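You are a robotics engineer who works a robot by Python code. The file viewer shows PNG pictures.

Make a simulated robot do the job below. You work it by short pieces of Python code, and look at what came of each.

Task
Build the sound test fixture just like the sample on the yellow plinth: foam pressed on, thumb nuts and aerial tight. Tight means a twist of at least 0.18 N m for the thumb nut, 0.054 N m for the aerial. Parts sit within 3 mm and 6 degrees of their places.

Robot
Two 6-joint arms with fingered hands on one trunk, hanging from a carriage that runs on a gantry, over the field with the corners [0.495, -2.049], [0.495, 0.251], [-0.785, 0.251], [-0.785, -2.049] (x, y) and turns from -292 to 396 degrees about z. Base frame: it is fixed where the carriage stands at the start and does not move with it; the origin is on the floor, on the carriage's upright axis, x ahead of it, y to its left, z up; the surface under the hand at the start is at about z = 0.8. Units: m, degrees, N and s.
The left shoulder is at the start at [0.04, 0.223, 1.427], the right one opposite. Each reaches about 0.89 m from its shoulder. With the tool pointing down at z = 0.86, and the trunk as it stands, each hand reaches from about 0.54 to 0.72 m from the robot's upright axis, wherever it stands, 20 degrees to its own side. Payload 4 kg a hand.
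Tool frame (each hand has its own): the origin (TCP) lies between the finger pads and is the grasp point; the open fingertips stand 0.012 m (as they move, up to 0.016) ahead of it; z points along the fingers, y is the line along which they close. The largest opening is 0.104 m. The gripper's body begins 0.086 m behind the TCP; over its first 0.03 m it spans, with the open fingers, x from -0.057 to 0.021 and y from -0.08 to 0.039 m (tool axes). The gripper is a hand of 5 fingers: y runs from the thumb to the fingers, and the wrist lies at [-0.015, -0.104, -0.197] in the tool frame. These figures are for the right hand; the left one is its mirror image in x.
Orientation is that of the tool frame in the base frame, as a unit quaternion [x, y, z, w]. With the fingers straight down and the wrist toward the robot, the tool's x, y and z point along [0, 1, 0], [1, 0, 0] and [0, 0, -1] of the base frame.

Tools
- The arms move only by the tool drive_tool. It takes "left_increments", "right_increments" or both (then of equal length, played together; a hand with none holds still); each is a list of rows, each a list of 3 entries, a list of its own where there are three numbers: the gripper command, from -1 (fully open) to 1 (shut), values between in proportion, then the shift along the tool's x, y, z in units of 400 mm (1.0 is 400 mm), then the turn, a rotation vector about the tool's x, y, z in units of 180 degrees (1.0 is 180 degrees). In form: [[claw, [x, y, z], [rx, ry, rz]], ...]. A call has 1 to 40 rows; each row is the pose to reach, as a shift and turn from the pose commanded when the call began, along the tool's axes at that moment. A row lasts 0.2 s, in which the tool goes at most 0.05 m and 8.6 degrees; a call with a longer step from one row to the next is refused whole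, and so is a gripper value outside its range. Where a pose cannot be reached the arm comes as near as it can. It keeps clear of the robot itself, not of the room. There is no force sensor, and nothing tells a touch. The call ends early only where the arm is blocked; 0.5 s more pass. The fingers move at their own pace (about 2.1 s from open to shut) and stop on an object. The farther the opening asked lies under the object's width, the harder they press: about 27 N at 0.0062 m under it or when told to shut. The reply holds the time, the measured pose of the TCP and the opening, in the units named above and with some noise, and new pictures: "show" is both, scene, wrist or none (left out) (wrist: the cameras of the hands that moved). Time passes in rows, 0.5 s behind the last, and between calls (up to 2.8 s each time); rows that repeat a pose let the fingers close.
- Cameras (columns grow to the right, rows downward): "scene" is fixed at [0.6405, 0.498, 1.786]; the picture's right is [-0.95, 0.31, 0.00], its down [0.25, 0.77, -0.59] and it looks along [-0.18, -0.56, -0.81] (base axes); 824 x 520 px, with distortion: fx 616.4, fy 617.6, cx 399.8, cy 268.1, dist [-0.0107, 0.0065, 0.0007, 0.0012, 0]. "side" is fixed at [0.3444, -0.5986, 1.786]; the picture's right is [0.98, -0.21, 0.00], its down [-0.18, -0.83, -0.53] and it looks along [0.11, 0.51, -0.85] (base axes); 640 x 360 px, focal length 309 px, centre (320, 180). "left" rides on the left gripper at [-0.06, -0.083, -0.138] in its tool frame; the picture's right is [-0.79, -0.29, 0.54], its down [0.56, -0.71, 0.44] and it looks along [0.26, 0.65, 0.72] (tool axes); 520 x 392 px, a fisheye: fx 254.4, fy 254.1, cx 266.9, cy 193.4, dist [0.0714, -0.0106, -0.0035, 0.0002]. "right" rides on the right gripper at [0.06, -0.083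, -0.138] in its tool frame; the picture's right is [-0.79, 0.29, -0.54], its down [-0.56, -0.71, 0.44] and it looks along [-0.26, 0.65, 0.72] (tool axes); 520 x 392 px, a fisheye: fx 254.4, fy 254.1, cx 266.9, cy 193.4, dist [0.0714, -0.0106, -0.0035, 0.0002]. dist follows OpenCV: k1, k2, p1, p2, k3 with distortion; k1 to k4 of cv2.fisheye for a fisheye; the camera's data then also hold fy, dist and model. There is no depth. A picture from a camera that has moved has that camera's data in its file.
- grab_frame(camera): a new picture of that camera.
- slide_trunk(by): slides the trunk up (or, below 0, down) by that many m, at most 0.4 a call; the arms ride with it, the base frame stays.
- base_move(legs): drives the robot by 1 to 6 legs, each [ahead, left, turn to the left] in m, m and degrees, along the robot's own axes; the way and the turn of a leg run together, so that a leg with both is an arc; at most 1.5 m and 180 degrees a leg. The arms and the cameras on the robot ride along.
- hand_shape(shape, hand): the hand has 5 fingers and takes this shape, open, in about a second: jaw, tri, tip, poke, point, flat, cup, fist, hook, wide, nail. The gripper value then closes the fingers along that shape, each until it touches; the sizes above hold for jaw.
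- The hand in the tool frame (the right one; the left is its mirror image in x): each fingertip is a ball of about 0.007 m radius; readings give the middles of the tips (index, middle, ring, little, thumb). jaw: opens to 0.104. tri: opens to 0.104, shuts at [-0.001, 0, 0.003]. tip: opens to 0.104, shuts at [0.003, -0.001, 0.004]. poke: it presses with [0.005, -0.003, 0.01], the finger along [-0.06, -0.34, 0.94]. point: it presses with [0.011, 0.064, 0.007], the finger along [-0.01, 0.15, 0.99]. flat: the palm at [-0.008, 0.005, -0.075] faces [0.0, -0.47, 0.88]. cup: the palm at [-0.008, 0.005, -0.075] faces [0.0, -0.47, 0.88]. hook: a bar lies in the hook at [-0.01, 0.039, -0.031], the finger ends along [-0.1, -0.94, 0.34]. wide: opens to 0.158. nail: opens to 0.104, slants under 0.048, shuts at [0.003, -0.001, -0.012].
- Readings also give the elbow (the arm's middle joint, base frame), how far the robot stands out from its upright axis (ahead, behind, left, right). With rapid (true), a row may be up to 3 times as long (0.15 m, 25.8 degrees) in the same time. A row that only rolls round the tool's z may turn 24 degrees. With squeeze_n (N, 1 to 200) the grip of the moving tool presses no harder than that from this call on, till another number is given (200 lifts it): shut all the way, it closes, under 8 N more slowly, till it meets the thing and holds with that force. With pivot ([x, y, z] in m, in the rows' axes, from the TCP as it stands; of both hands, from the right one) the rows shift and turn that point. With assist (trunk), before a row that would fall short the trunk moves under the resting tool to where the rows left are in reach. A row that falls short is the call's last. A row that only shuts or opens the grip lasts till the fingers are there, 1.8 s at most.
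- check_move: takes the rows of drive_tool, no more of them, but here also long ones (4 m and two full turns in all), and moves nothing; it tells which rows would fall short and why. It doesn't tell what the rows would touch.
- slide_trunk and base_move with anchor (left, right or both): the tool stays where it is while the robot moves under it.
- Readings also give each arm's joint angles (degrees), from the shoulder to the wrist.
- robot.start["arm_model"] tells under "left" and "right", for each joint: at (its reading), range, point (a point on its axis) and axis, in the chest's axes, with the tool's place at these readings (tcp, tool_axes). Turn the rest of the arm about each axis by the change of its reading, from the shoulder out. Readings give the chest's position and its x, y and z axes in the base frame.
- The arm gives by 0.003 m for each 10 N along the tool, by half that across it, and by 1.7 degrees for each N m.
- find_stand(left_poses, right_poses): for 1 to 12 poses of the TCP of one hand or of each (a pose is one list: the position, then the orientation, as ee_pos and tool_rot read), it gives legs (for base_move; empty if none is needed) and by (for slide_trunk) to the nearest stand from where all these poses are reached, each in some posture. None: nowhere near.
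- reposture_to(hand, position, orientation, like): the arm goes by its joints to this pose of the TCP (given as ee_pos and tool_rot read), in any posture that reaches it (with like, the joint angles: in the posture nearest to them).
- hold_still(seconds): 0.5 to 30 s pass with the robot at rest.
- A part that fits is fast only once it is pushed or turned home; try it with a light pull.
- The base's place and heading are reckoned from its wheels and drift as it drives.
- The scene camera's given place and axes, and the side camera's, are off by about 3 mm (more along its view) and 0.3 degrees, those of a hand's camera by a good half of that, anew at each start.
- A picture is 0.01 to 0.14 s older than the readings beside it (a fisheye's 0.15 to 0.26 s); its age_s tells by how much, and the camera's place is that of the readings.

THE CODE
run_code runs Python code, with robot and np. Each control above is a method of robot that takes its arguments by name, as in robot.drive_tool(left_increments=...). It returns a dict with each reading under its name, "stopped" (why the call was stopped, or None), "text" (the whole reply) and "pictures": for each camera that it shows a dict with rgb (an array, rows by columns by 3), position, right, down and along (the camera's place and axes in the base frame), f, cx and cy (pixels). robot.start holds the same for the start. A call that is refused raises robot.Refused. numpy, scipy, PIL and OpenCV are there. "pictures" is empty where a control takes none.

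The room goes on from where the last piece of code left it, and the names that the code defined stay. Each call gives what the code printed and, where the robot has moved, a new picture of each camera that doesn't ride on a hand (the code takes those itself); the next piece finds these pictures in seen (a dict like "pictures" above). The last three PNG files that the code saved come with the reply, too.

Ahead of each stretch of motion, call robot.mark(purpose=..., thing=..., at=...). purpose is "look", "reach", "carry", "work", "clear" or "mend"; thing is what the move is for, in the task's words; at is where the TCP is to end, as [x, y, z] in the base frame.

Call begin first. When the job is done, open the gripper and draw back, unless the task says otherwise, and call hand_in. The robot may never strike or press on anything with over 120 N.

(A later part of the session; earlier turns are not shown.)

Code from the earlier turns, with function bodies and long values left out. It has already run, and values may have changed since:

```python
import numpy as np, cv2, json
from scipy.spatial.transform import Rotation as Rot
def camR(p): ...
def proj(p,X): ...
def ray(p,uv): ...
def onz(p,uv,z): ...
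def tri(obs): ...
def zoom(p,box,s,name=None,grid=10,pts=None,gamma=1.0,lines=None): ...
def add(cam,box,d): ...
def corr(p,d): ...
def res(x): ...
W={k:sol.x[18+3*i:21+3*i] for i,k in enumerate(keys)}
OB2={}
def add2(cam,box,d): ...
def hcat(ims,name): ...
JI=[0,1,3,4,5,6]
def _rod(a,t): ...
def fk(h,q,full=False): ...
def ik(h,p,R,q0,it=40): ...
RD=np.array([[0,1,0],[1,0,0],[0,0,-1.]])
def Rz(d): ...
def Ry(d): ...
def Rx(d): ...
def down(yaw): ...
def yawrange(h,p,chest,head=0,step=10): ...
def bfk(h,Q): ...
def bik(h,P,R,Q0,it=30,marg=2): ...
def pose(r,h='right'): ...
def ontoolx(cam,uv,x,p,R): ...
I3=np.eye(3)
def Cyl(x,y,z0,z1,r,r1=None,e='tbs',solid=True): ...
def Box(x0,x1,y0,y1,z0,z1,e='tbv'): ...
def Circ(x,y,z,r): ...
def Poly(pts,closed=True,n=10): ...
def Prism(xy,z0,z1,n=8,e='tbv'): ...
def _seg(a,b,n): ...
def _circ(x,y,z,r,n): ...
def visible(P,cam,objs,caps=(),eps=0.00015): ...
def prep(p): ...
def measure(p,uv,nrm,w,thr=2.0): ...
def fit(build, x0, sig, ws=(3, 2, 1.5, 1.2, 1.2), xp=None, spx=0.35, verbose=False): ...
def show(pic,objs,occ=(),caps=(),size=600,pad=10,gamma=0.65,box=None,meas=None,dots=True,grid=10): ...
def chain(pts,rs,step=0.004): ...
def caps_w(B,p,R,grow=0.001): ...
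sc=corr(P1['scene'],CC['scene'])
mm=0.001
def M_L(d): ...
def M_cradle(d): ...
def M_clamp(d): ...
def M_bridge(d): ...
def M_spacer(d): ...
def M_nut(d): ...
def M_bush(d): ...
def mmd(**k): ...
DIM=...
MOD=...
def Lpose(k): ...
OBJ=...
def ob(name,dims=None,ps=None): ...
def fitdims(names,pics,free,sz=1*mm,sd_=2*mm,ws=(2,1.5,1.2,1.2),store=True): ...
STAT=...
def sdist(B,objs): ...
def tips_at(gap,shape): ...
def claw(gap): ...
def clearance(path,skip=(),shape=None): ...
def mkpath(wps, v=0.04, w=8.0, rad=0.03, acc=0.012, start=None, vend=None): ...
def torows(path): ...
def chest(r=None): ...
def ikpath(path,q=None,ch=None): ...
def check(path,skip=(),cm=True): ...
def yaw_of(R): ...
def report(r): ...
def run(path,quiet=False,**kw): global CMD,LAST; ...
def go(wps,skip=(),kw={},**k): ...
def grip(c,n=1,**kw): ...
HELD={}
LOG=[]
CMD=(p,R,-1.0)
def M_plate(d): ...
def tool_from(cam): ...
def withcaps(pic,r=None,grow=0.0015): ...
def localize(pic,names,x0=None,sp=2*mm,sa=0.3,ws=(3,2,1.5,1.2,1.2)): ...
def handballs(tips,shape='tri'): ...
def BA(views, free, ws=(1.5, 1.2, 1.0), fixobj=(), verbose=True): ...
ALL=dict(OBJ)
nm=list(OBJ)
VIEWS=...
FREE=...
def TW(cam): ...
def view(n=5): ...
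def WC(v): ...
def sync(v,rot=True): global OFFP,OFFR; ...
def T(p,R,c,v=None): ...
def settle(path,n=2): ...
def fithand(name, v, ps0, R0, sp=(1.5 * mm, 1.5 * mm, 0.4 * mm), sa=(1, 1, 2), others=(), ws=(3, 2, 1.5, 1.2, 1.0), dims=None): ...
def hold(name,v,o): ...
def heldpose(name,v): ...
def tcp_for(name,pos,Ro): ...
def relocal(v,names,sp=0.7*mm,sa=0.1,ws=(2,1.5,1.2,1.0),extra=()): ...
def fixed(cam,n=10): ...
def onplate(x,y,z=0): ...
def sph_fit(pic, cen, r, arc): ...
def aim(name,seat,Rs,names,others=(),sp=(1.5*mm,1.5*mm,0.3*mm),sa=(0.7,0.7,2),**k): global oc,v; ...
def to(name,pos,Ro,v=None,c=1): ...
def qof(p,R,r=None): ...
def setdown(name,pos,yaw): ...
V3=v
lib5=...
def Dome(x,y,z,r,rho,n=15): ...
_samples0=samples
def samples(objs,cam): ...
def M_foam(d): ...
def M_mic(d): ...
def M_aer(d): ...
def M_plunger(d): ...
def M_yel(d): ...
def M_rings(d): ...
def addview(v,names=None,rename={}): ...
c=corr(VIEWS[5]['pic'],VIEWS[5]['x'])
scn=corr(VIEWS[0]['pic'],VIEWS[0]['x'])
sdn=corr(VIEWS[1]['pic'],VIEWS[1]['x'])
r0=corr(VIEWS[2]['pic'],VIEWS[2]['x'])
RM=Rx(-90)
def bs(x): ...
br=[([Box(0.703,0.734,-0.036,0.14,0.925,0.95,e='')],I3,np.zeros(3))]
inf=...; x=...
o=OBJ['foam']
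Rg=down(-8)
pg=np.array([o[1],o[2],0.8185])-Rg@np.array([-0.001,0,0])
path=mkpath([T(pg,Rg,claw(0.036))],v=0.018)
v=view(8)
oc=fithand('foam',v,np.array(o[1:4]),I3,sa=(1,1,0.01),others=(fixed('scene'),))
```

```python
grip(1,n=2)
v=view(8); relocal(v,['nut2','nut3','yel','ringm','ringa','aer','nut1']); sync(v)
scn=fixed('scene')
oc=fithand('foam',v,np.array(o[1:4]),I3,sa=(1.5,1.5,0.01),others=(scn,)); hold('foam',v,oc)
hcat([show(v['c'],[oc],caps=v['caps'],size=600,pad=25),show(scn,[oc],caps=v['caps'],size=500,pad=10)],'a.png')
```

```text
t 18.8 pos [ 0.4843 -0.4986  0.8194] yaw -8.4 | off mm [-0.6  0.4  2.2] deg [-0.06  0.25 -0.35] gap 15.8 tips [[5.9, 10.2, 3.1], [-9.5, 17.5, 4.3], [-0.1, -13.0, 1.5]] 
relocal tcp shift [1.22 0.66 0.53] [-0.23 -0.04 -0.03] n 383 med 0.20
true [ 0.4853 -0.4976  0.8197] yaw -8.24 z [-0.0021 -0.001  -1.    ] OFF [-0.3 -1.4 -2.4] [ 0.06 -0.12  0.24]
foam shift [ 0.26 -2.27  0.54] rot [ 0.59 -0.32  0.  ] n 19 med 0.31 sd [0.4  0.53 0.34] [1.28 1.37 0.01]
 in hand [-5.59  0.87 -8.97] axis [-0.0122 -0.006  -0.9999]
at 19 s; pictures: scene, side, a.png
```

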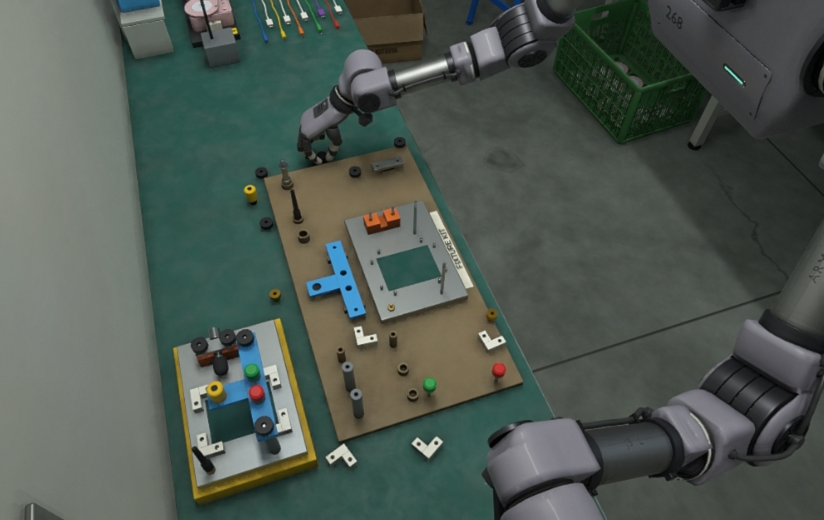

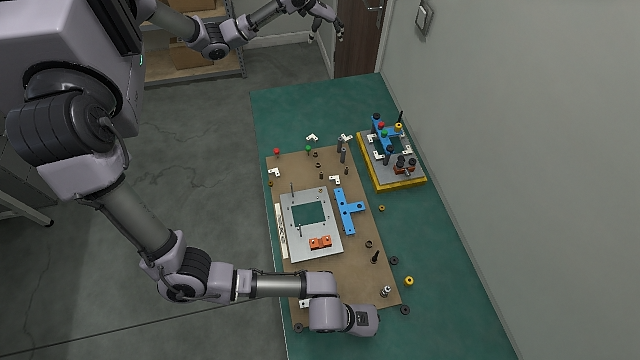

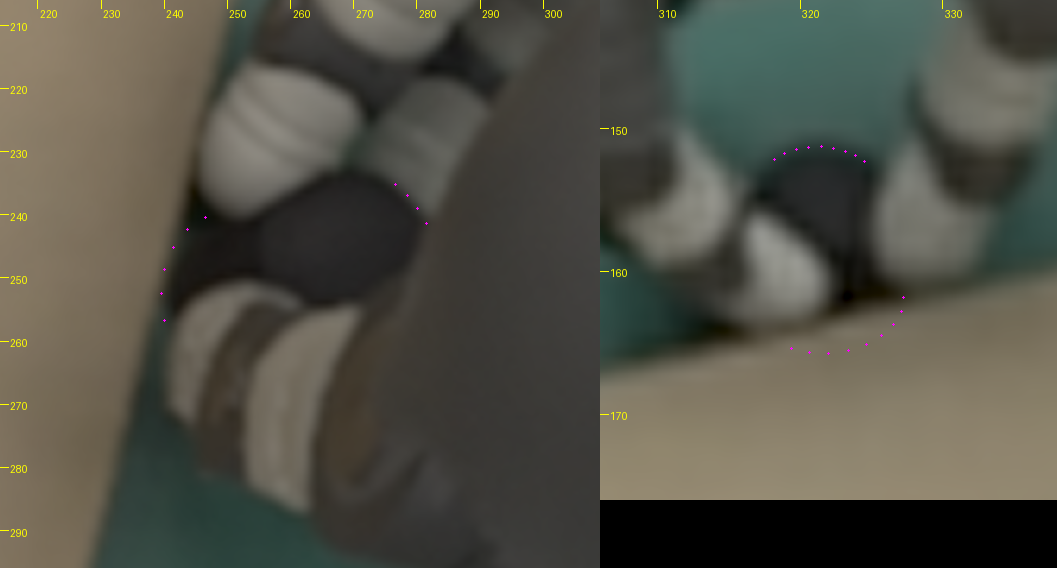

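```python
mt=np.array(OBJ['mic'][1:4]); seat=mt+[0,0,0.0105]
def upright(name,yaw):
    # orientation of a round part, upright, such that the hand has about this yaw
    Rh=HELD[name][1]; Ro=down(yaw)@Rh; a=np.cross(Ro[:,2],[0,0,1.]); s=np.linalg.norm(a)
    return Rot.from_rotvec(a/max(s,1e-12)*np.arcsin(s)).as_matrix()@Ro
HELD['foam']=(HELD['foam'][0],RD.T.copy())
Rs=upright('foam',-8); OFFP=np.array([-0.3,-0.8,-1.2])*mm; OFFR=I3
hov=mt+[0,0,DIM['foam']['H']+0.005]
robot.mark(purpose='carry',thing='foam',at=tcp_for('foam',seat,Rs)[0].tolist())
path=settle(mkpath([(CMD[0]+[0.01,0.004,0.098],CMD[1],1),to('foam',hov,Rs)],v=0.03,rad=0.045)); check(path,cm=False); run(path)
v=view(10); relocal(v,['nut1','nut2','yel','ringm','ringa','aer','ringy','bush2']); sync(v)
scn=fixed('scene',15)
oc=fithand('foam',v,*heldpose('foam',v),sp=(1*mm,1*mm,1*mm),sa=(2,2,0.01),others=(scn,)); hold('foam',v,oc); print(oc[2]-mt)
hcat([show(v['c'],[oc,ob('mic')],caps=v['caps'],size=800,pad=12),show(scn,[oc,ob('mic')],caps=v['caps'],size=800,pad=8)],'a.png')
```

```text
rows 11 clear {'stat': np.float64(3.2), 'mic': np.float64(13.5), 'nut3': np.float64(54.3)} {'err': np.float64(0.0), 'marg': [70.0, 43.0, 61.0, 136.0, 60.0, 166.0], 'step': 6.0, 'qend': [18.0, 20.0, 72.0, 17.0, -54.0, 2.0]}
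t 21.2 pos [ 0.5767 -0.4446  0.9118] yaw -8.3 | off mm [ 1.  -2.2  0.6] deg [ 0.02  0.32 -0.28] gap 14.9 tips [[5.9, 10.2, 3.1], [-9.5, 17.5, 4.3], [-0.1, -13.0, 1.5]] 
relocal tcp shift [0.68 2.59 0.02] [-0.11  0.12 -0.04] n 387 med 0.20
true [ 0.5774 -0.4422  0.9125] yaw -8.25 z [-0.0055  0.0004 -1.    ] OFF [-1.7 -0.3 -1.3] [-0.02 -0.32  0.25]
foam shift [-0.37 -0.59 -0.2 ] rot [-1.08  0.94  0.  ] n 31 med 0.14 sd [0.39 0.61 0.39] [1.35 1.19 0.01]
 in hand [-6.23  0.6  -8.77] axis [ 0.0211  0.0135 -0.9997]
[ 0.0011 -0.0011  0.0314]
at 21 s; pictures: scene, side, a.png
```

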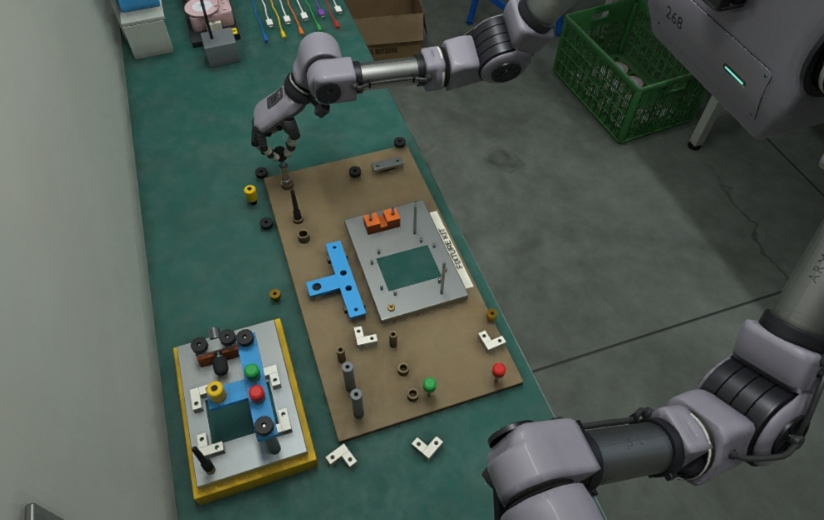

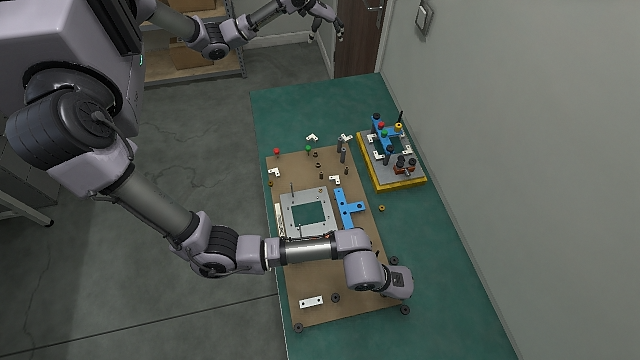

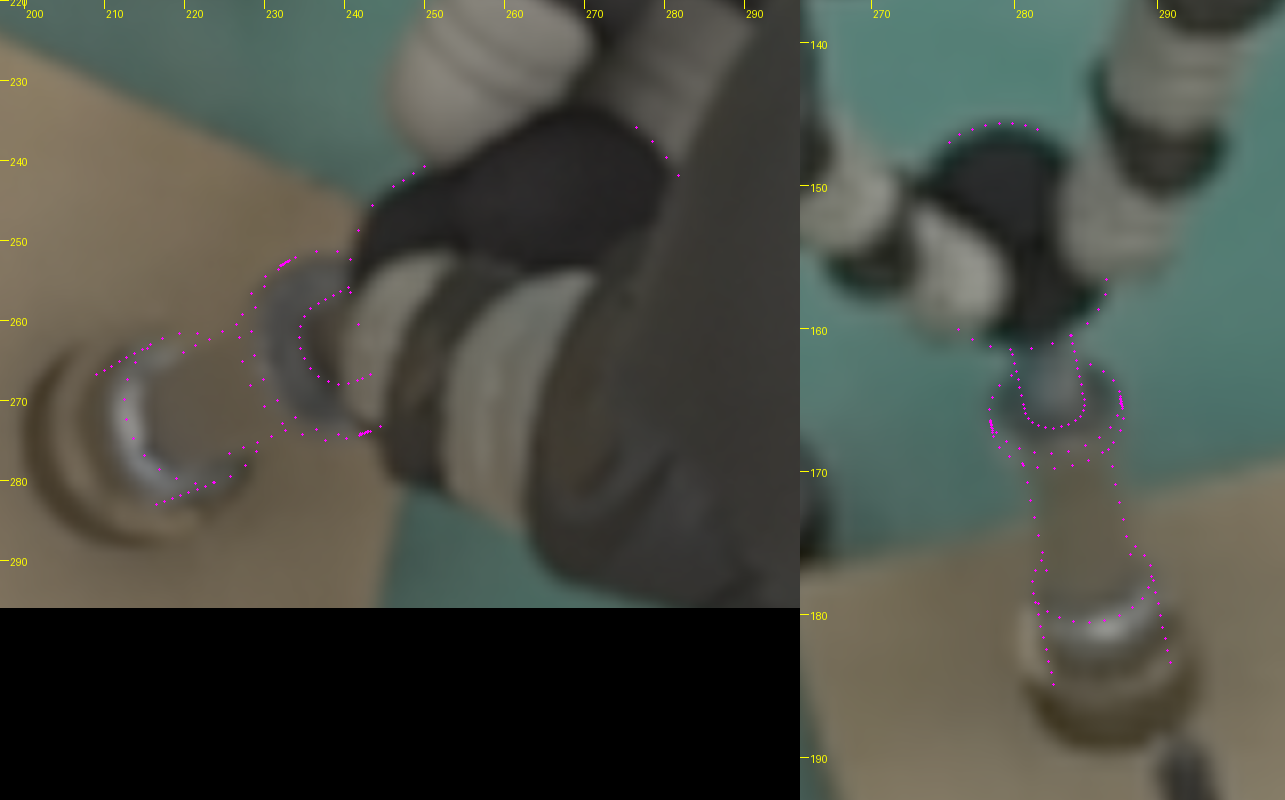

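```python
Rs=upright('foam',-8); H=DIM['foam']['H']
run(settle(mkpath([to('foam',mt+[0,0,H+0.002],Rs,0.002),to('foam',mt+[0,0,H-0.004],Rs,0.002)],v=0.003,rad=0.001),1))
def lookfoam():
    global v,oc,scn
    v=view(10); relocal(v,['nut1','nut2','yel','ringm','ringa','aer','ringy','bush2']); sync(v)
    scn=fixed('scene',15)
    oc=fithand('foam',v,*heldpose('foam',v),sp=(1*mm,1*mm,1*mm),sa=(1,1,0.01),others=(scn,)); hold('foam',v,oc); print('foam top - mic top',(oc[2]-mt)*1e3)
    hcat([show(v['c'],[oc,ob('mic')],caps=v['caps'],size=600,pad=12),show(scn,[oc,ob('mic')],caps=v['caps'],size=600,pad=8)],'a.png')
lookfoam()
```

```text
t 22.7 pos [ 0.5781 -0.443   0.9062] yaw -7.9 | off mm [ 3.4 -1.9  3.7] deg [-0.26 -0.03 -0.12] gap 13.9 tips [[6.3, 8.7, 2.7], [-9.8, 16.0, 3.0], [-0.1, -13.0, 1.5]] 
relocal tcp shift [-0.66  0.07 -0.33] [-0.08  0.08 -0.02] n 382 med 0.18
true [ 0.5778 -0.4414  0.9065] yaw -7.90 z [ 0.0214  0.0151 -0.9997] OFF [-3.1  0.2 -4. ] [ 0.21 -0.02  0.14]
foam shift [ 0.16 -0.77  0.82] rot [-0.54  0.19 -0.  ] n 26 med 0.09 sd [0.33 0.45 0.39] [0.87 0.83 0.01]
 in hand [-6.95  0.88 -9.59] axis [ 0.0308  0.0155 -0.9994]
foam top - mic top [ 1.4826 -1.2081 26.1075]
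at 23 s; pictures: scene, side, a.png
```

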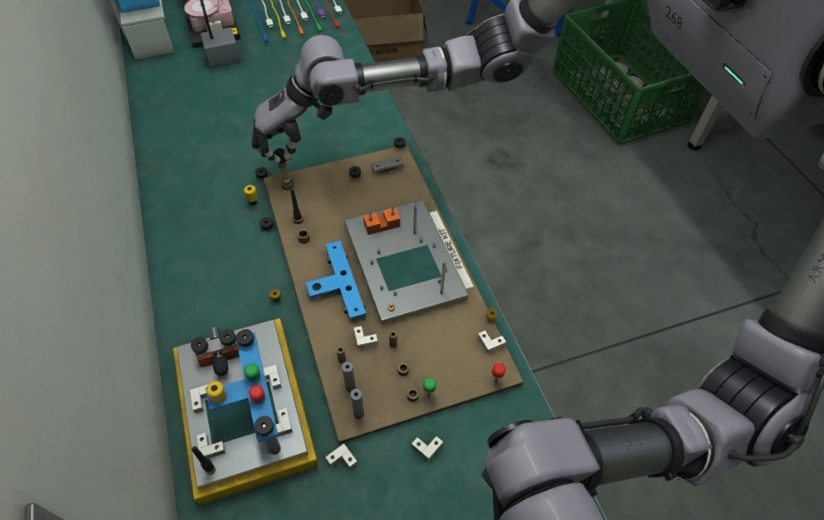

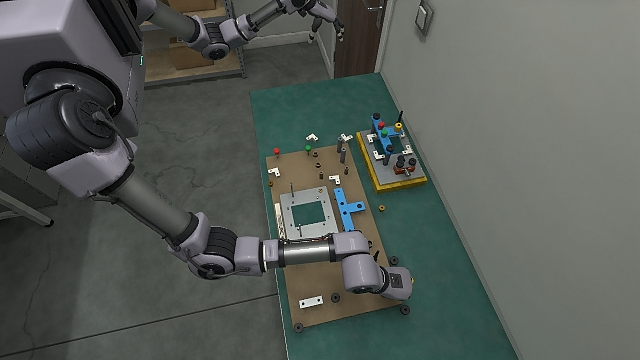

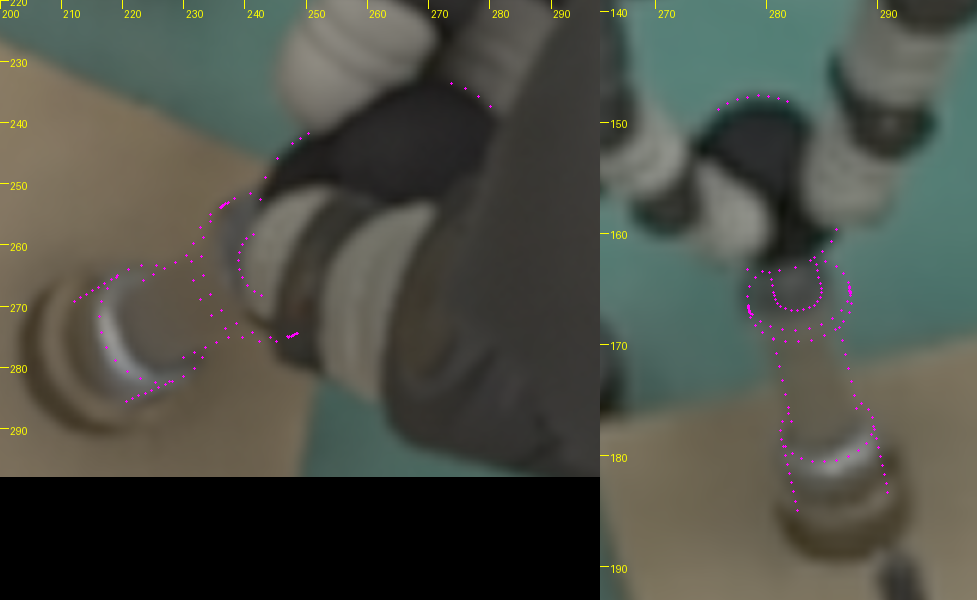

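```python
v=view(30); relocal(v,['nut1','nut2','yel','ringm','ringa','aer','ringy','bush2']); scn=fixed('scene',40)
def stretch(p,lo,hi):
    q=dict(p); q['f32']=np.clip((p['f32']-lo)/(hi-lo),0,1)*255; return q
v['caps']=caps_w(handballs(v['tips']),v['p'],v['R'],-0.0003)
oc=fithand('foam',v,oc[2],oc[1],sp=(1.5*mm,1.5*mm,1*mm),sa=(6,6,0.01),others=(scn,),ws=(2,1.5,1.2,1,1,1))
print('axis',oc[1][:,2],'top',(oc[2]-mt)*1e3,'bottom',(oc[2]-H*oc[1][:,2]-mt)*1e3)
hcat([show(stretch(v['c'],0,110),[oc],size=700,pad=8,gamma=0.8),show(stretch(scn,0,130),[oc],size=700,pad=6,gamma=0.8)],'a.png')
```

```text
relocal tcp shift [-0.67  0.07 -0.34] [-0.08  0.09 -0.03] n 386 med 0.17
foam shift [0.08 0.7  0.2 ] rot [-1.42  0.6  -0.  ] n 33 med 0.11 sd [0.44 0.84 0.41] [1.93 1.59 0.01]
axis [0.0086 0.0381 0.9992] top [ 1.5612 -0.5038 26.3033] bottom [ 1.332  -1.5144 -0.1764]
at 23 s; pictures: a.png
```

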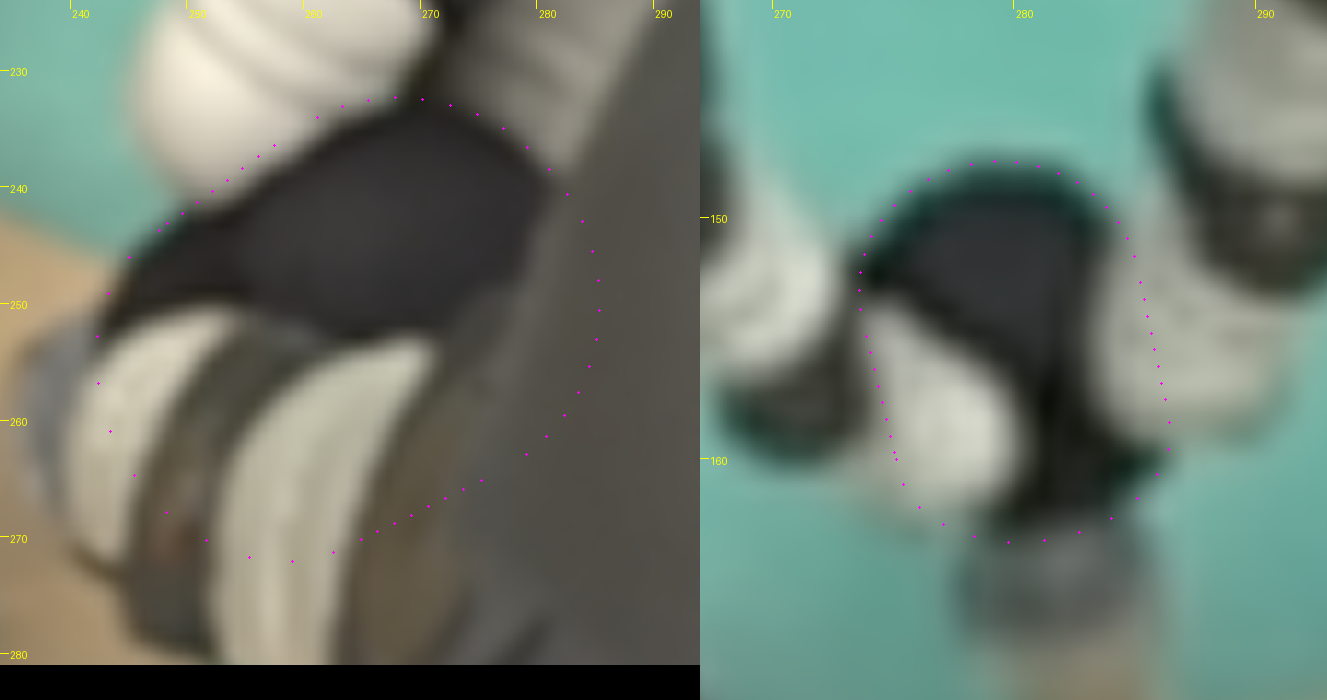

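```python
hold('foam',v,oc)
robot.mark(purpose='mend',thing='foam',at=(v['p']+[-0.0013,0.0015,0.0015]).tolist())
run(settle(mkpath([(CMD[0]+[0,0.0003,0.0035],CMD[1],1),(CMD[0]+[0,0.0014,0.0042],CMD[1],1)],v=0.003,rad=0.0005),2))
def lookfoam(sa=2):
    global v,oc,scn
    v=view(20); relocal(v,['nut1','nut2','yel','ringm','ringa','aer','ringy','bush2']); sync(v)
    scn=fixed('scene',25); v['caps']=caps_w(handballs(v['tips']),v['p'],v['R'],-0.0003)
    oc=fithand('foam',v,*heldpose('foam',v),sp=(1*mm,1*mm,1*mm),sa=(sa,sa,0.01),others=(scn,),ws=(2,1.5,1.2,1,1)); hold('foam',v,oc)
    print('axis',oc[1][:,2],'top',(oc[2]-mt)*1e3,'bottom',(oc[2]-H*oc[1][:,2]-mt)*1e3)
    hcat([show(v['c'],[oc,ob('mic')],caps=v['caps'],size=600,pad=12),show(scn,[oc,ob('mic')],caps=v['caps'],size=600,pad=8)],'a.png')
lookfoam()
```

```text
in hand [-6.23  0.87 -9.78] axis [ 0.0569  0.0225 -0.9981]
t 23.7 pos [ 0.5758 -0.4402  0.9074] yaw -7.9 | off mm [ 1.1 -0.5  0.7] deg [-0.15  0.37 -0.12] gap 13.6 tips [[6.1, 10.5, 3.4], [-10.2, 16.9, 2.1], [-0.1, -13.0, 1.5]] 
relocal tcp shift [0.43 0.62 1.34] [-0.11  0.01  0.06] n 395 med 0.20
true [ 0.5758 -0.4387  0.9078] yaw -7.93 z [ 0.0173  0.0174 -0.9997] OFF [-1.  -1.1 -1.2] [ 0.07 -0.25  0.18]
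foam shift [-0.24  0.26 -0.81] rot [-0.05 -0.49  0.  ] n 36 med 0.15 sd [0.34 0.55 0.36] [1.24 1.2  0.01]
 in hand [-6.03  0.59 -8.97] axis [ 0.0565  0.0139 -0.9983]
axis [0.0042 0.0366 0.9993] top [-0.6859  2.4473 26.8214] bottom [-0.7975  1.4769  0.3394]
at 24 s; pictures: scene, side, a.png
```

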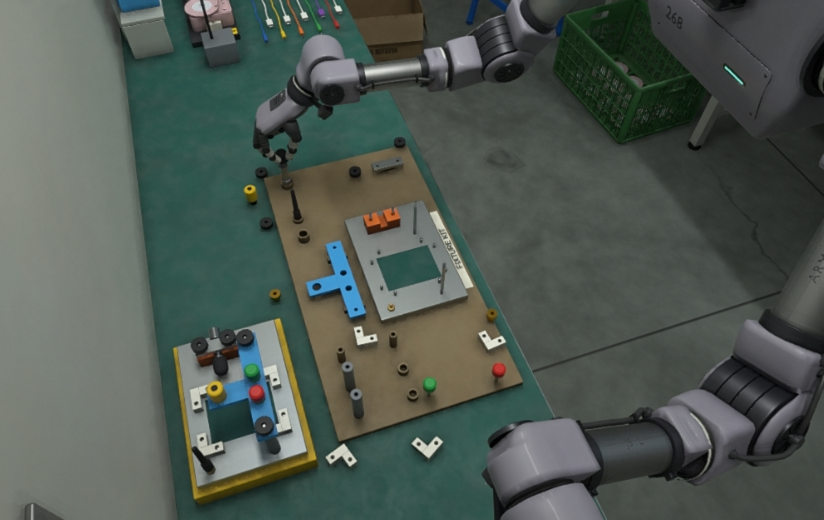

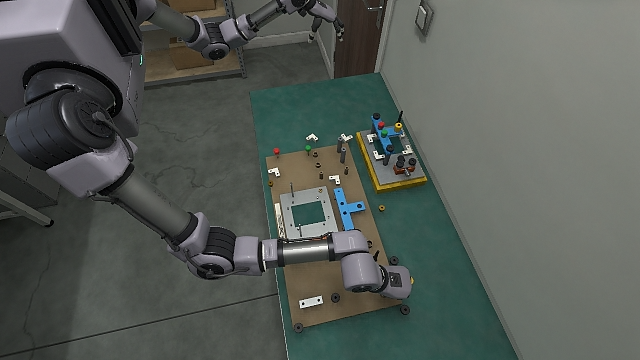

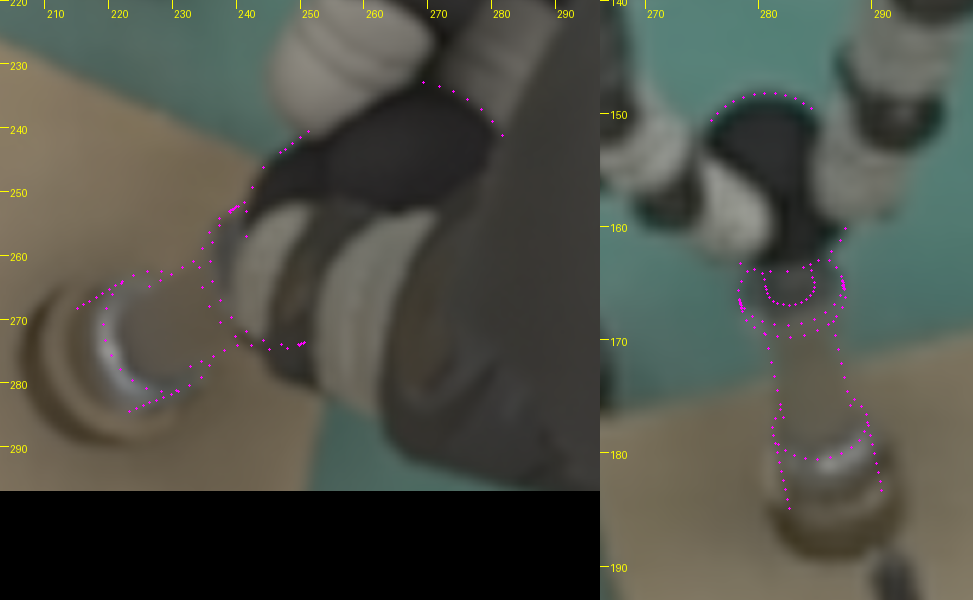

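```python
prev=None
for cmd,r in LOG[5:]:
    qc=qof(cmd[0],cmd[1],r); qr=np.array(r['right_joint angles'])[JI]; qe=qof(*pose(r),r)
    print('t',r['time_s'],'dcmd',None if prev is None else (qc-prev).round(2),'read-cmd',(qr-qc).round(2),'ee-cmd',(qe-qc).round(2)); prev=qc
pc,Rc,A,Pp=fk('right',qc,True); print(np.cross(A,pc-Pp).T); print(A.T)
```

```text
t 10.0 dcmd None read-cmd [ 0.06 -0.08  0.28  0.05 -0.68 -0.19] ee-cmd [ 0.09  0.08  0.17  0.13 -0.63 -0.16]
t 11.5 dcmd [ 0.39  0.05 -8.33 -0.27  8.03  0.45] read-cmd [ 0.07 -0.03  0.11 -0.18 -0.31  0.16] ee-cmd [ 0.16  0.04  0.06 -0.19 -0.33  0.11]
t 13.0 dcmd [-0.07 -0.    0.06  0.   -0.01 -0.  ] read-cmd [ 0.14 -0.03 -0.06 -0.28 -0.09  0.16] ee-cmd [ 0.22  0.18 -0.18  0.02 -0.07  0.14]
t 15.9 dcmd [ 13.27  29.84 -22.11  25.14   6.99   9.17] read-cmd [ 0.07  0.43  0.05  0.77 -0.39 -0.31] ee-cmd [-0.01  0.5   0.01  0.9  -0.12 -0.28]
t 17.2 dcmd [  3.83  -3.02 -11.22   4.59   6.69 -11.83] read-cmd [-0.16  0.15  0.77 -0.61 -0.78  0.92] ee-cmd [-0.19  0.05  0.67 -0.61 -0.64  0.81]
t 17.9 dcmd [-0. -0.  0. -0.  0.  0.] read-cmd [-0.26  0.05  0.77 -0.71 -0.78  1.02] ee-cmd [-0.29  0.02  0.74 -0.79 -0.43  1.1 ]
t 18.8 dcmd [ 0.03  0.   -0.04  0.02  0.   -0.03] read-cmd [-0.29  0.05  0.81 -0.73 -0.78  1.05] ee-cmd [-0.26  0.01  0.73 -0.84 -0.61  1.12]
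t 21.2 dcmd [ 11.28  -5.88   6.23 -11.67 -16.07   6.53] read-cmd [ 0.53 -0.07 -0.52 -0.26 -0.4   0.02] ee-cmd [ 0.5   0.1  -0.58 -0.01 -0.29  0.06]
t 22.7 dcmd [-0.82  0.16 -0.76  1.84  2.63 -0.64] read-cmd [ 0.55  0.07 -0.15 -0.4  -0.44  0.06] ee-cmd [ 0.63  0.04 -0.28 -0.31 -0.31  0.03]
t 23.7 dcmd [-0.09  0.06  0.93 -0.18 -0.78  0.36] read-cmd [ 0.34 -0.09 -0.19 -0.32 -0.46  0.1 ] ee-cmd [ 0.45 -0.12 -0.37 -0.37 -0.44  0.04]
[[ 0.5207 -0.0647  0.2402  0.0208  0.1938  0.0164]
 [ 0.     -0.6567  0.1106  0.1943 -0.0202  0.0331]
 [ 0.535   0.2071  0.3954 -0.0467  0.1087  0.01  ]]
[[ 0.     -0.9544 -0.1015  0.9945 -0.1046  0.6135]
 [-1.      0.     -0.9404 -0.1046 -0.9945 -0.0663]
 [ 0.     -0.2984  0.3246  0.0078  0.0022 -0.7869]]
at 24 s; pictures: none, as the robot has not moved
```

```python
def fitmic(pics,extra=()):
    base=np.array(OBJ['mic'][1:4])-[0,0,0.068]; pr=M_mic(DIM['mic']); occ=[ob('ringm')]+list(extra)
    def mk(x):
        R=Rot.from_rotvec(np.radians([x[0],x[1],0])).as_matrix(); return (pr,R,base+[x[2],x[3],0]+R@[0,0,0.068])
    x,inf=fit(lambda x:[(q,[mk(x)],occ,v['caps']) for q in pics],np.zeros(4),[2,2,0.3*mm,0.3*mm],(2,1.5,1.2,1))
    m=mk(x); print('mic lean',x[:2].round(2),inf['sd'][:2].round(2),'tip',((m[2]-mt)*1e3).round(2),'n',inf['n']); return m
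m=fitmic([v['c'],scn],[oc]); m=fitmic([scn],[oc]); m=fitmic([v['c']],[oc])
```

```text
mic lean [ 0.41 -0.23] [0.29 0.25] tip [ 0.02 -0.87 -0.  ] n 144
mic lean [ 3.07 -0.37] [0.47 0.33] tip [-0.22 -3.7  -0.1 ] n 92
mic lean [ 0.39 -0.13] [0.3  0.29] tip [-0.07 -0.75 -0.  ] n 57
at 24 s; pictures: none, as the robot has not moved
```

```python
tipxy=mt+[0,-0.0007,0]
Rs=upright('foam',-8)
run(settle(mkpath([to('foam',tipxy+[0,0,H+0.001],Rs,0.002)],v=0.003),2))
lookfoam(1); m=fitmic([v['c']],[oc])
```

```text
t 24.6 pos [ 0.5762 -0.443   0.9092] yaw -7.9 | off mm [ 0.7 -0.4  1.6] deg [-0.2  -0.18 -0.05] gap 13.9 tips [[6.1, 10.5, 3.4], [-10.2, 16.9, 2.1], [-0.1, -13.0, 1.5]] 
relocal tcp shift [1.01 0.09 0.6 ] [-0.14 -0.04 -0.04] n 385 med 0.19
true [ 0.5764 -0.4414  0.9094] yaw -7.94 z [ 0.0275  0.0535 -0.9982] OFF [-0.9 -1.2 -1.8] [0.1  0.09 0.09]
foam shift [-0.01 -0.01  0.03] rot [-0.03 -0.17 -0.  ] n 36 med 0.09 sd [0.28 0.41 0.33] [0.85 0.81 0.01]
 in hand [-6.03  0.59 -9.  ] axis [ 0.0565  0.0109 -0.9983]
axis [-0.009  0.001  1.   ] top [-0.1395 -0.587  28.1346] bottom [ 0.0988 -0.6136  1.6357]
mic lean [ 0.23 -0.1 ] [0.27 0.31] tip [-0.19 -0.29 -0.  ] n 60
at 25 s; pictures: scene, side, a.png
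```

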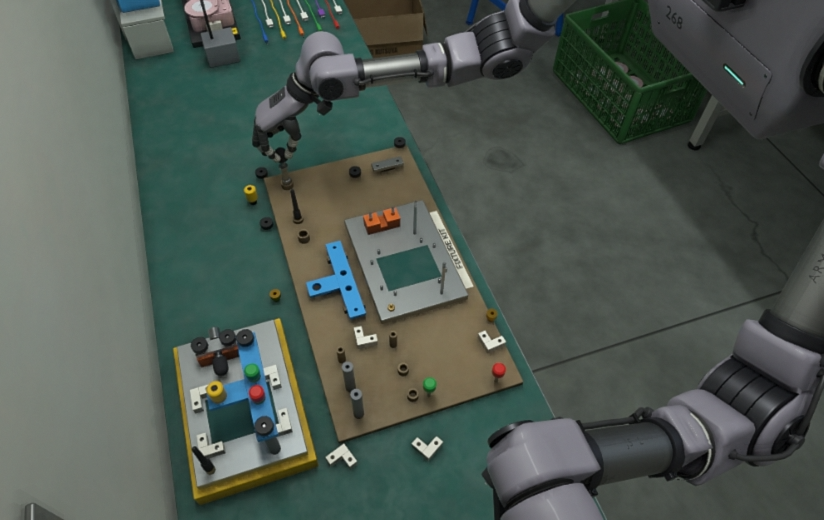

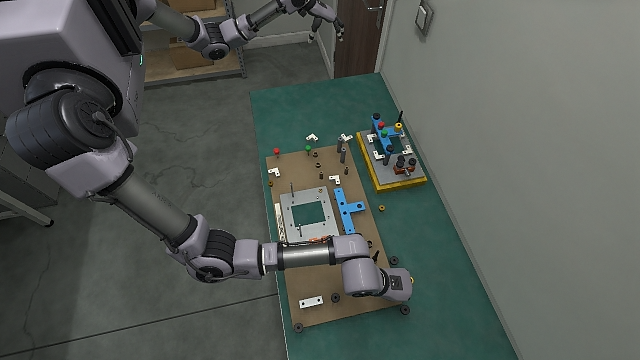

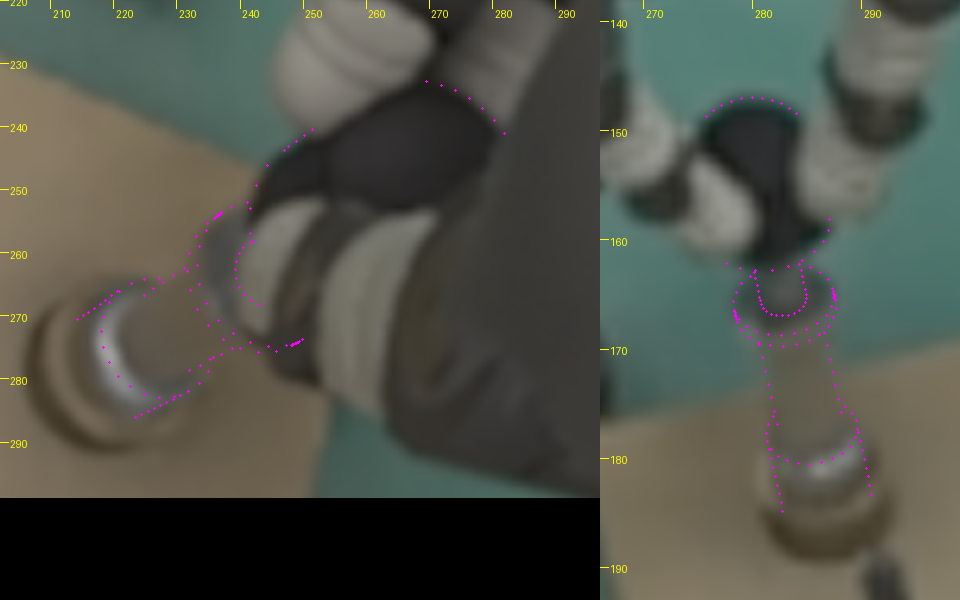

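```python
robot.mark(purpose='work',thing='foam',at=tcp_for('foam',seat,Rs)[0].tolist())
p0=CMD[0].copy()
run(settle(mkpath([(p0+[-0.0002,0.0002,-0.002],CMD[1],1),(p0+[-0.001,0.0006,-0.0065],CMD[1],1)],v=0.0017,rad=0.0005),1))
lookfoam(1); m=fitmic([v['c']],[oc])
```

```text
t 25.8 pos [ 0.5759 -0.4435  0.9034] yaw -7.9 | off mm [ 1.4 -1.5  2.3] deg [-0.2  -0.18 -0.05] gap 13.9 tips [[6.1, 10.5, 3.4], [-10.2, 16.9, 2.1], [-0.1, -13.0, 1.5]] 
relocal tcp shift [1.12 0.41 2.19] [-0.15 -0.01 -0.08] n 398 med 0.20
true [ 0.5755 -0.4413  0.9039] yaw -7.94 z [ 0.0285  0.0544 -0.9981] OFF [-1.  -0.7 -2.8] [0.05 0.15 0.09]
foam shift [ 0.18  0.01 -0.21] rot [-0.17  0.13 -0.  ] n 36 med 0.15 sd [0.29 0.41 0.34] [0.86 0.83 0.01]
 in hand [-6.01  0.76 -8.79] axis [ 0.0597  0.0127 -0.9981]
axis [-0.0078  0.003   1.    ] top [-0.9203 -0.5275 22.472 ] bottom [-0.7146 -0.6078 -4.0271]
mic lean [ 0.47 -0.27] [0.28 0.32] tip [-0.23 -1.03 -0.  ] n 53
at 26 s; pictures: scene, side, a.png
```

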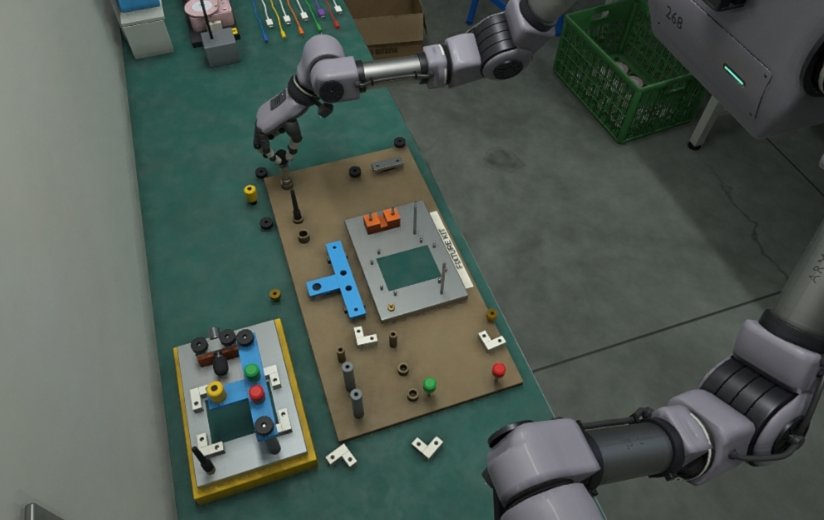

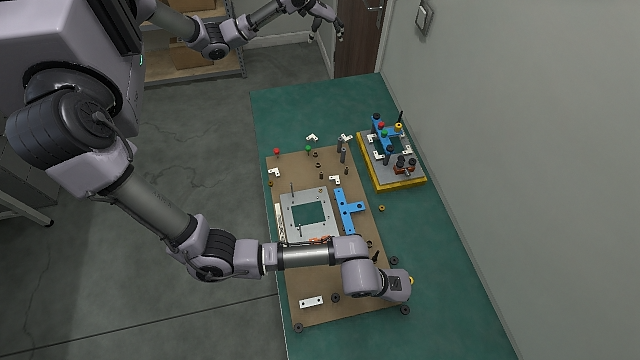

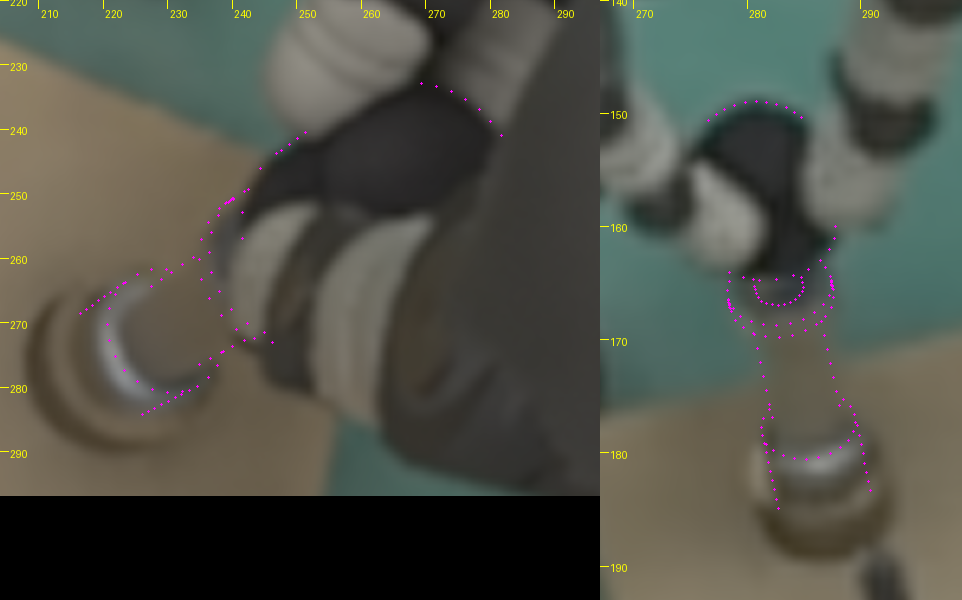

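```python
p0=CMD[0].copy()
run(settle(mkpath([(p0+[0.0004,0.0003,-0.010],CMD[1],1),(p0+[-0.0005,0.001,-0.0155],CMD[1],1)],v=0.0025,rad=0.002),1))
lookfoam(1); m=fitmic([v['c']],[oc])
```

```text
t 27.7 pos [ 0.5749 -0.4432  0.8894] yaw -7.8 | off mm [ 0.9 -2.2  3.8] deg [-0.29 -0.42  0.01] gap 14.2 tips [[5.4, 8.8, 3.3], [-10.2, 16.5, 1.1], [0.5, -12.1, 2.1]] 
relocal tcp shift [ 0.08  0.24 -0.88] [-0.07  0.08 -0.  ] n 393 med 0.16
true [ 0.5765 -0.4408  0.8904] yaw -7.96 z [ 0.0324  0.0511 -0.9982] OFF [-2.5 -0.2 -4.9] [0.24 0.37 0.11]
foam shift [ 0.32 -0.66  0.98] rot [-0.38  0.27 -0.  ] n 31 med 0.13 sd [0.3  0.43 0.36] [0.85 0.84 0.01]
 in hand [-6.56  1.19 -9.79] axis [ 0.067   0.0165 -0.9976]
axis [-0.0069  0.013   0.9999] top [ 0.4017 -0.6274  9.9999] bottom [  0.5838  -0.971  -16.4972]
mic lean [2.49 1.19] [0.83 0.81] tip [ 1.37 -3.22 -0.08] n 25
at 28 s; pictures: scene, side, a.png
```

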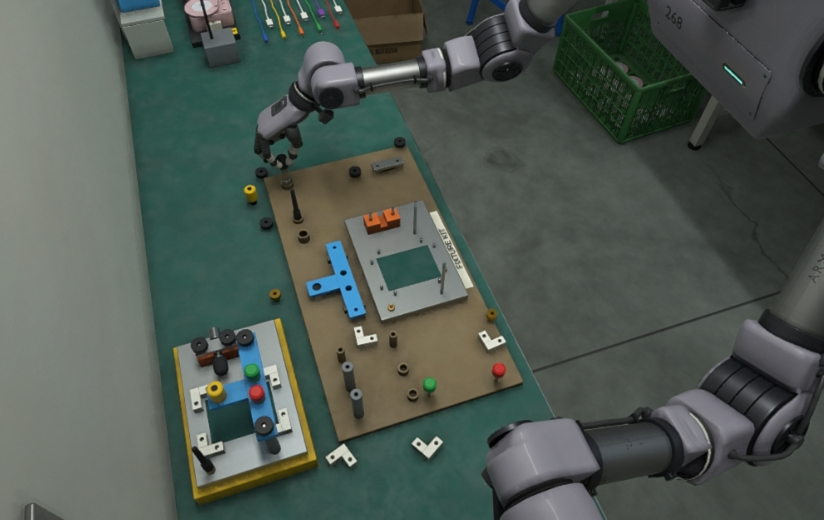

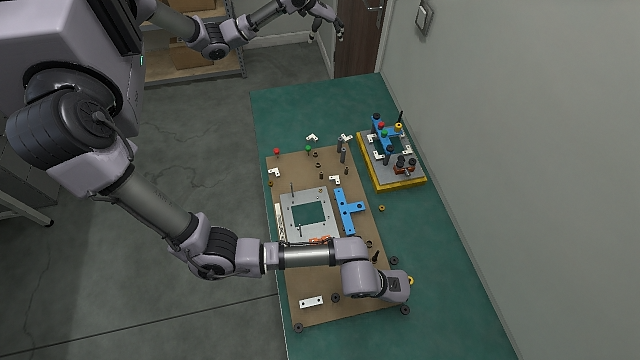

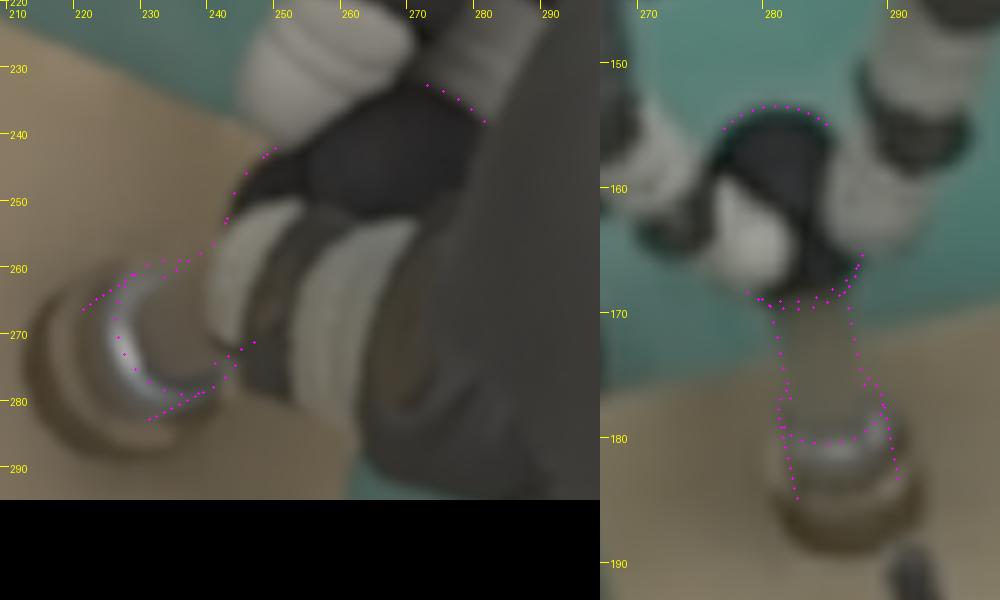

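```python
p0=CMD[0].copy()
run([(p0+[-0.0007,0.0003,-0.0012],CMD[1],1),(p0+[-0.0015,0.0006,-0.0025],CMD[1],1),(p0+[-0.0015,0.0006,-0.0025],CMD[1],1)])
lookfoam(1)
import os; os.remove('a.png')
def Rty(d): return Rot.from_rotvec([0,np.radians(d),0]).as_matrix()
for yaw in(-50,-30,-10,10,30):
  for tilt in(65,75):
    Rg=down(yaw)@Rty(tilt); pg=np.array([0.576,-0.4475,0.8865])
    Rp=down(0)@Rty(tilt-90); pp=np.array([0.42,-0.2305,0.853])
    path=mkpath([(pg,Rg,0),(pg+[0,0,0.04],Rg,0),(pp+[0,0,0.08],Rp,0),(pp,Rp,0)])
    print(yaw,tilt,Rg[:,2].round(2),Rp[:,2].round(2),len(path),ikpath(path))
```

```text
t 28.4 pos [ 0.5764 -0.4425  0.8905] yaw -7.8 | off mm [ 3.9 -2.1  7.4] deg [-0.38 -0.5   0.01] gap 14.2 tips [[5.4, 8.8, 3.3], [-10.2, 17.1, 0.6], [0.5, -12.1, 2.1]] 
relocal tcp shift [0.17 0.11 1.26] [-0.11  0.01 -0.01] n 396 med 0.19
true [ 0.5752 -0.4404  0.89  ] yaw -7.93 z [ 0.0346  0.0504 -0.9981] OFF [-2.7 -0.  -6.9] [0.28 0.5  0.08]
foam shift [-0.12  0.11  0.59] rot [-0.06  0.26 -0.  ] n 29 med 0.12 sd [0.29 0.42 0.36] [0.84 0.85 0.01]
 in hand [ -6.44   1.07 -10.37] axis [ 0.0687  0.0209 -0.9974]
axis [-0.0045  0.0148  0.9999] top [-1.0587 -0.0872 10.1142] bottom [ -0.9403  -0.4799 -16.3826]
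-50 65 [ 0.69  0.58 -0.42] [ 0.   -0.42 -0.91] 28 {'err': np.float64(0.0), 'marg': [55.0, 1.0, 37.0, 66.0, 59.0, 123.0], 'step': 33.0, 'qend': [-10.0, -18.0, 88.0, -48.0, -43.0, 8.0]}
-50 75 [ 0.74  0.62 -0.26] [ 0.   -0.26 -0.97] 29 {'err': np.float64(0.0), 'marg': [56.0, 5.0, 34.0, 15.0, 55.0, 128.0], 'step': 36.0, 'qend': [-10.0, -15.0, 94.0, -30.0, -47.0, 1.0]}
-30 65 [ 0.45  0.78 -0.42] [ 0.   -0.42 -0.91] 26 {'err': np.float64(2.7), 'marg': [55.0, 1.0, 21.0, 46.0, 55.0, 135.0], 'step': 28.0, 'qend': [-10.0, -18.0, 88.0, -48.0, -43.0, 8.0]}
-30 75 [ 0.48  0.84 -0.26] [ 0.   -0.26 -0.97] 27 {'err': np.float64(44.5), 'marg': [56.0, 5.0, 21.0, 32.0, 52.0, 136.0], 'step': 32.0, 'qend': [-10.0, -15.0, 94.0, -30.0, -47.0, 1.0]}
-10 65 [ 0.16  0.89 -0.42] [ 0.   -0.42 -0.91] 25 {'err': np.float64(101.9), 'marg': [55.0, 1.0, 29.0, 54.0, 44.0, 139.0], 'step': 19.0, 'qend': [-10.0, -18.0, 88.0, -48.0, -43.0, 8.0]}
-10 75 [ 0.17  0.95 -0.26] [ 0.   -0.26 -0.97] 27 {'err': np.float64(138.4), 'marg': [56.0, 5.0, 33.0, 42.0, 39.0, 142.0], 'step': 20.0, 'qend': [-10.0, -15.0, 94.0, -30.0, -47.0, 1.0]}
10 65 [-0.16  0.89 -0.42] [ 0.   -0.42 -0.91] 26 {'err': np.float64(202.1), 'marg': [55.0, 1.0, 22.0, 60.0, 17.0, 132.0], 'step': 38.0, 'qend': [-10.0, -18.0, 88.0, -48.0, -43.0, 8.0]}
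10 75 [-0.17  0.95 -0.26] [ 0.   -0.26 -0.97] 27 {'err': np.float64(253.8), 'marg': [56.0, 5.0, 34.0, 49.0, 9.0, 140.0], 'step': 26.0, 'qend': [-10.0, -15.0, 94.0, -30.0, -47.0, 1.0]}
30 65 [-0.45  0.78 -0.42] [ 0.   -0.42 -0.91] 27 {'err': np.float64(1015.8), 'marg': [0.0, 0.0, 0.0, 0.0, 1.0, 30.0], 'step': 188.0, 'qend': [-66.0, 147.0, 127.0, 164.0, 106.0, 2.0]}
30 75 [-0.48  0.84 -0.26] [ 0.   -0.26 -0.97] 28 {'err': np.float64(259.1), 'marg': [56.0, 5.0, 21.0, 73.0, 0.0, 130.0], 'step': 30.0, 'qend': [-10.0, -15.0, 94.0, -30.0, -47.0, 1.0]}
at 28 s; pictures: scene, side
```

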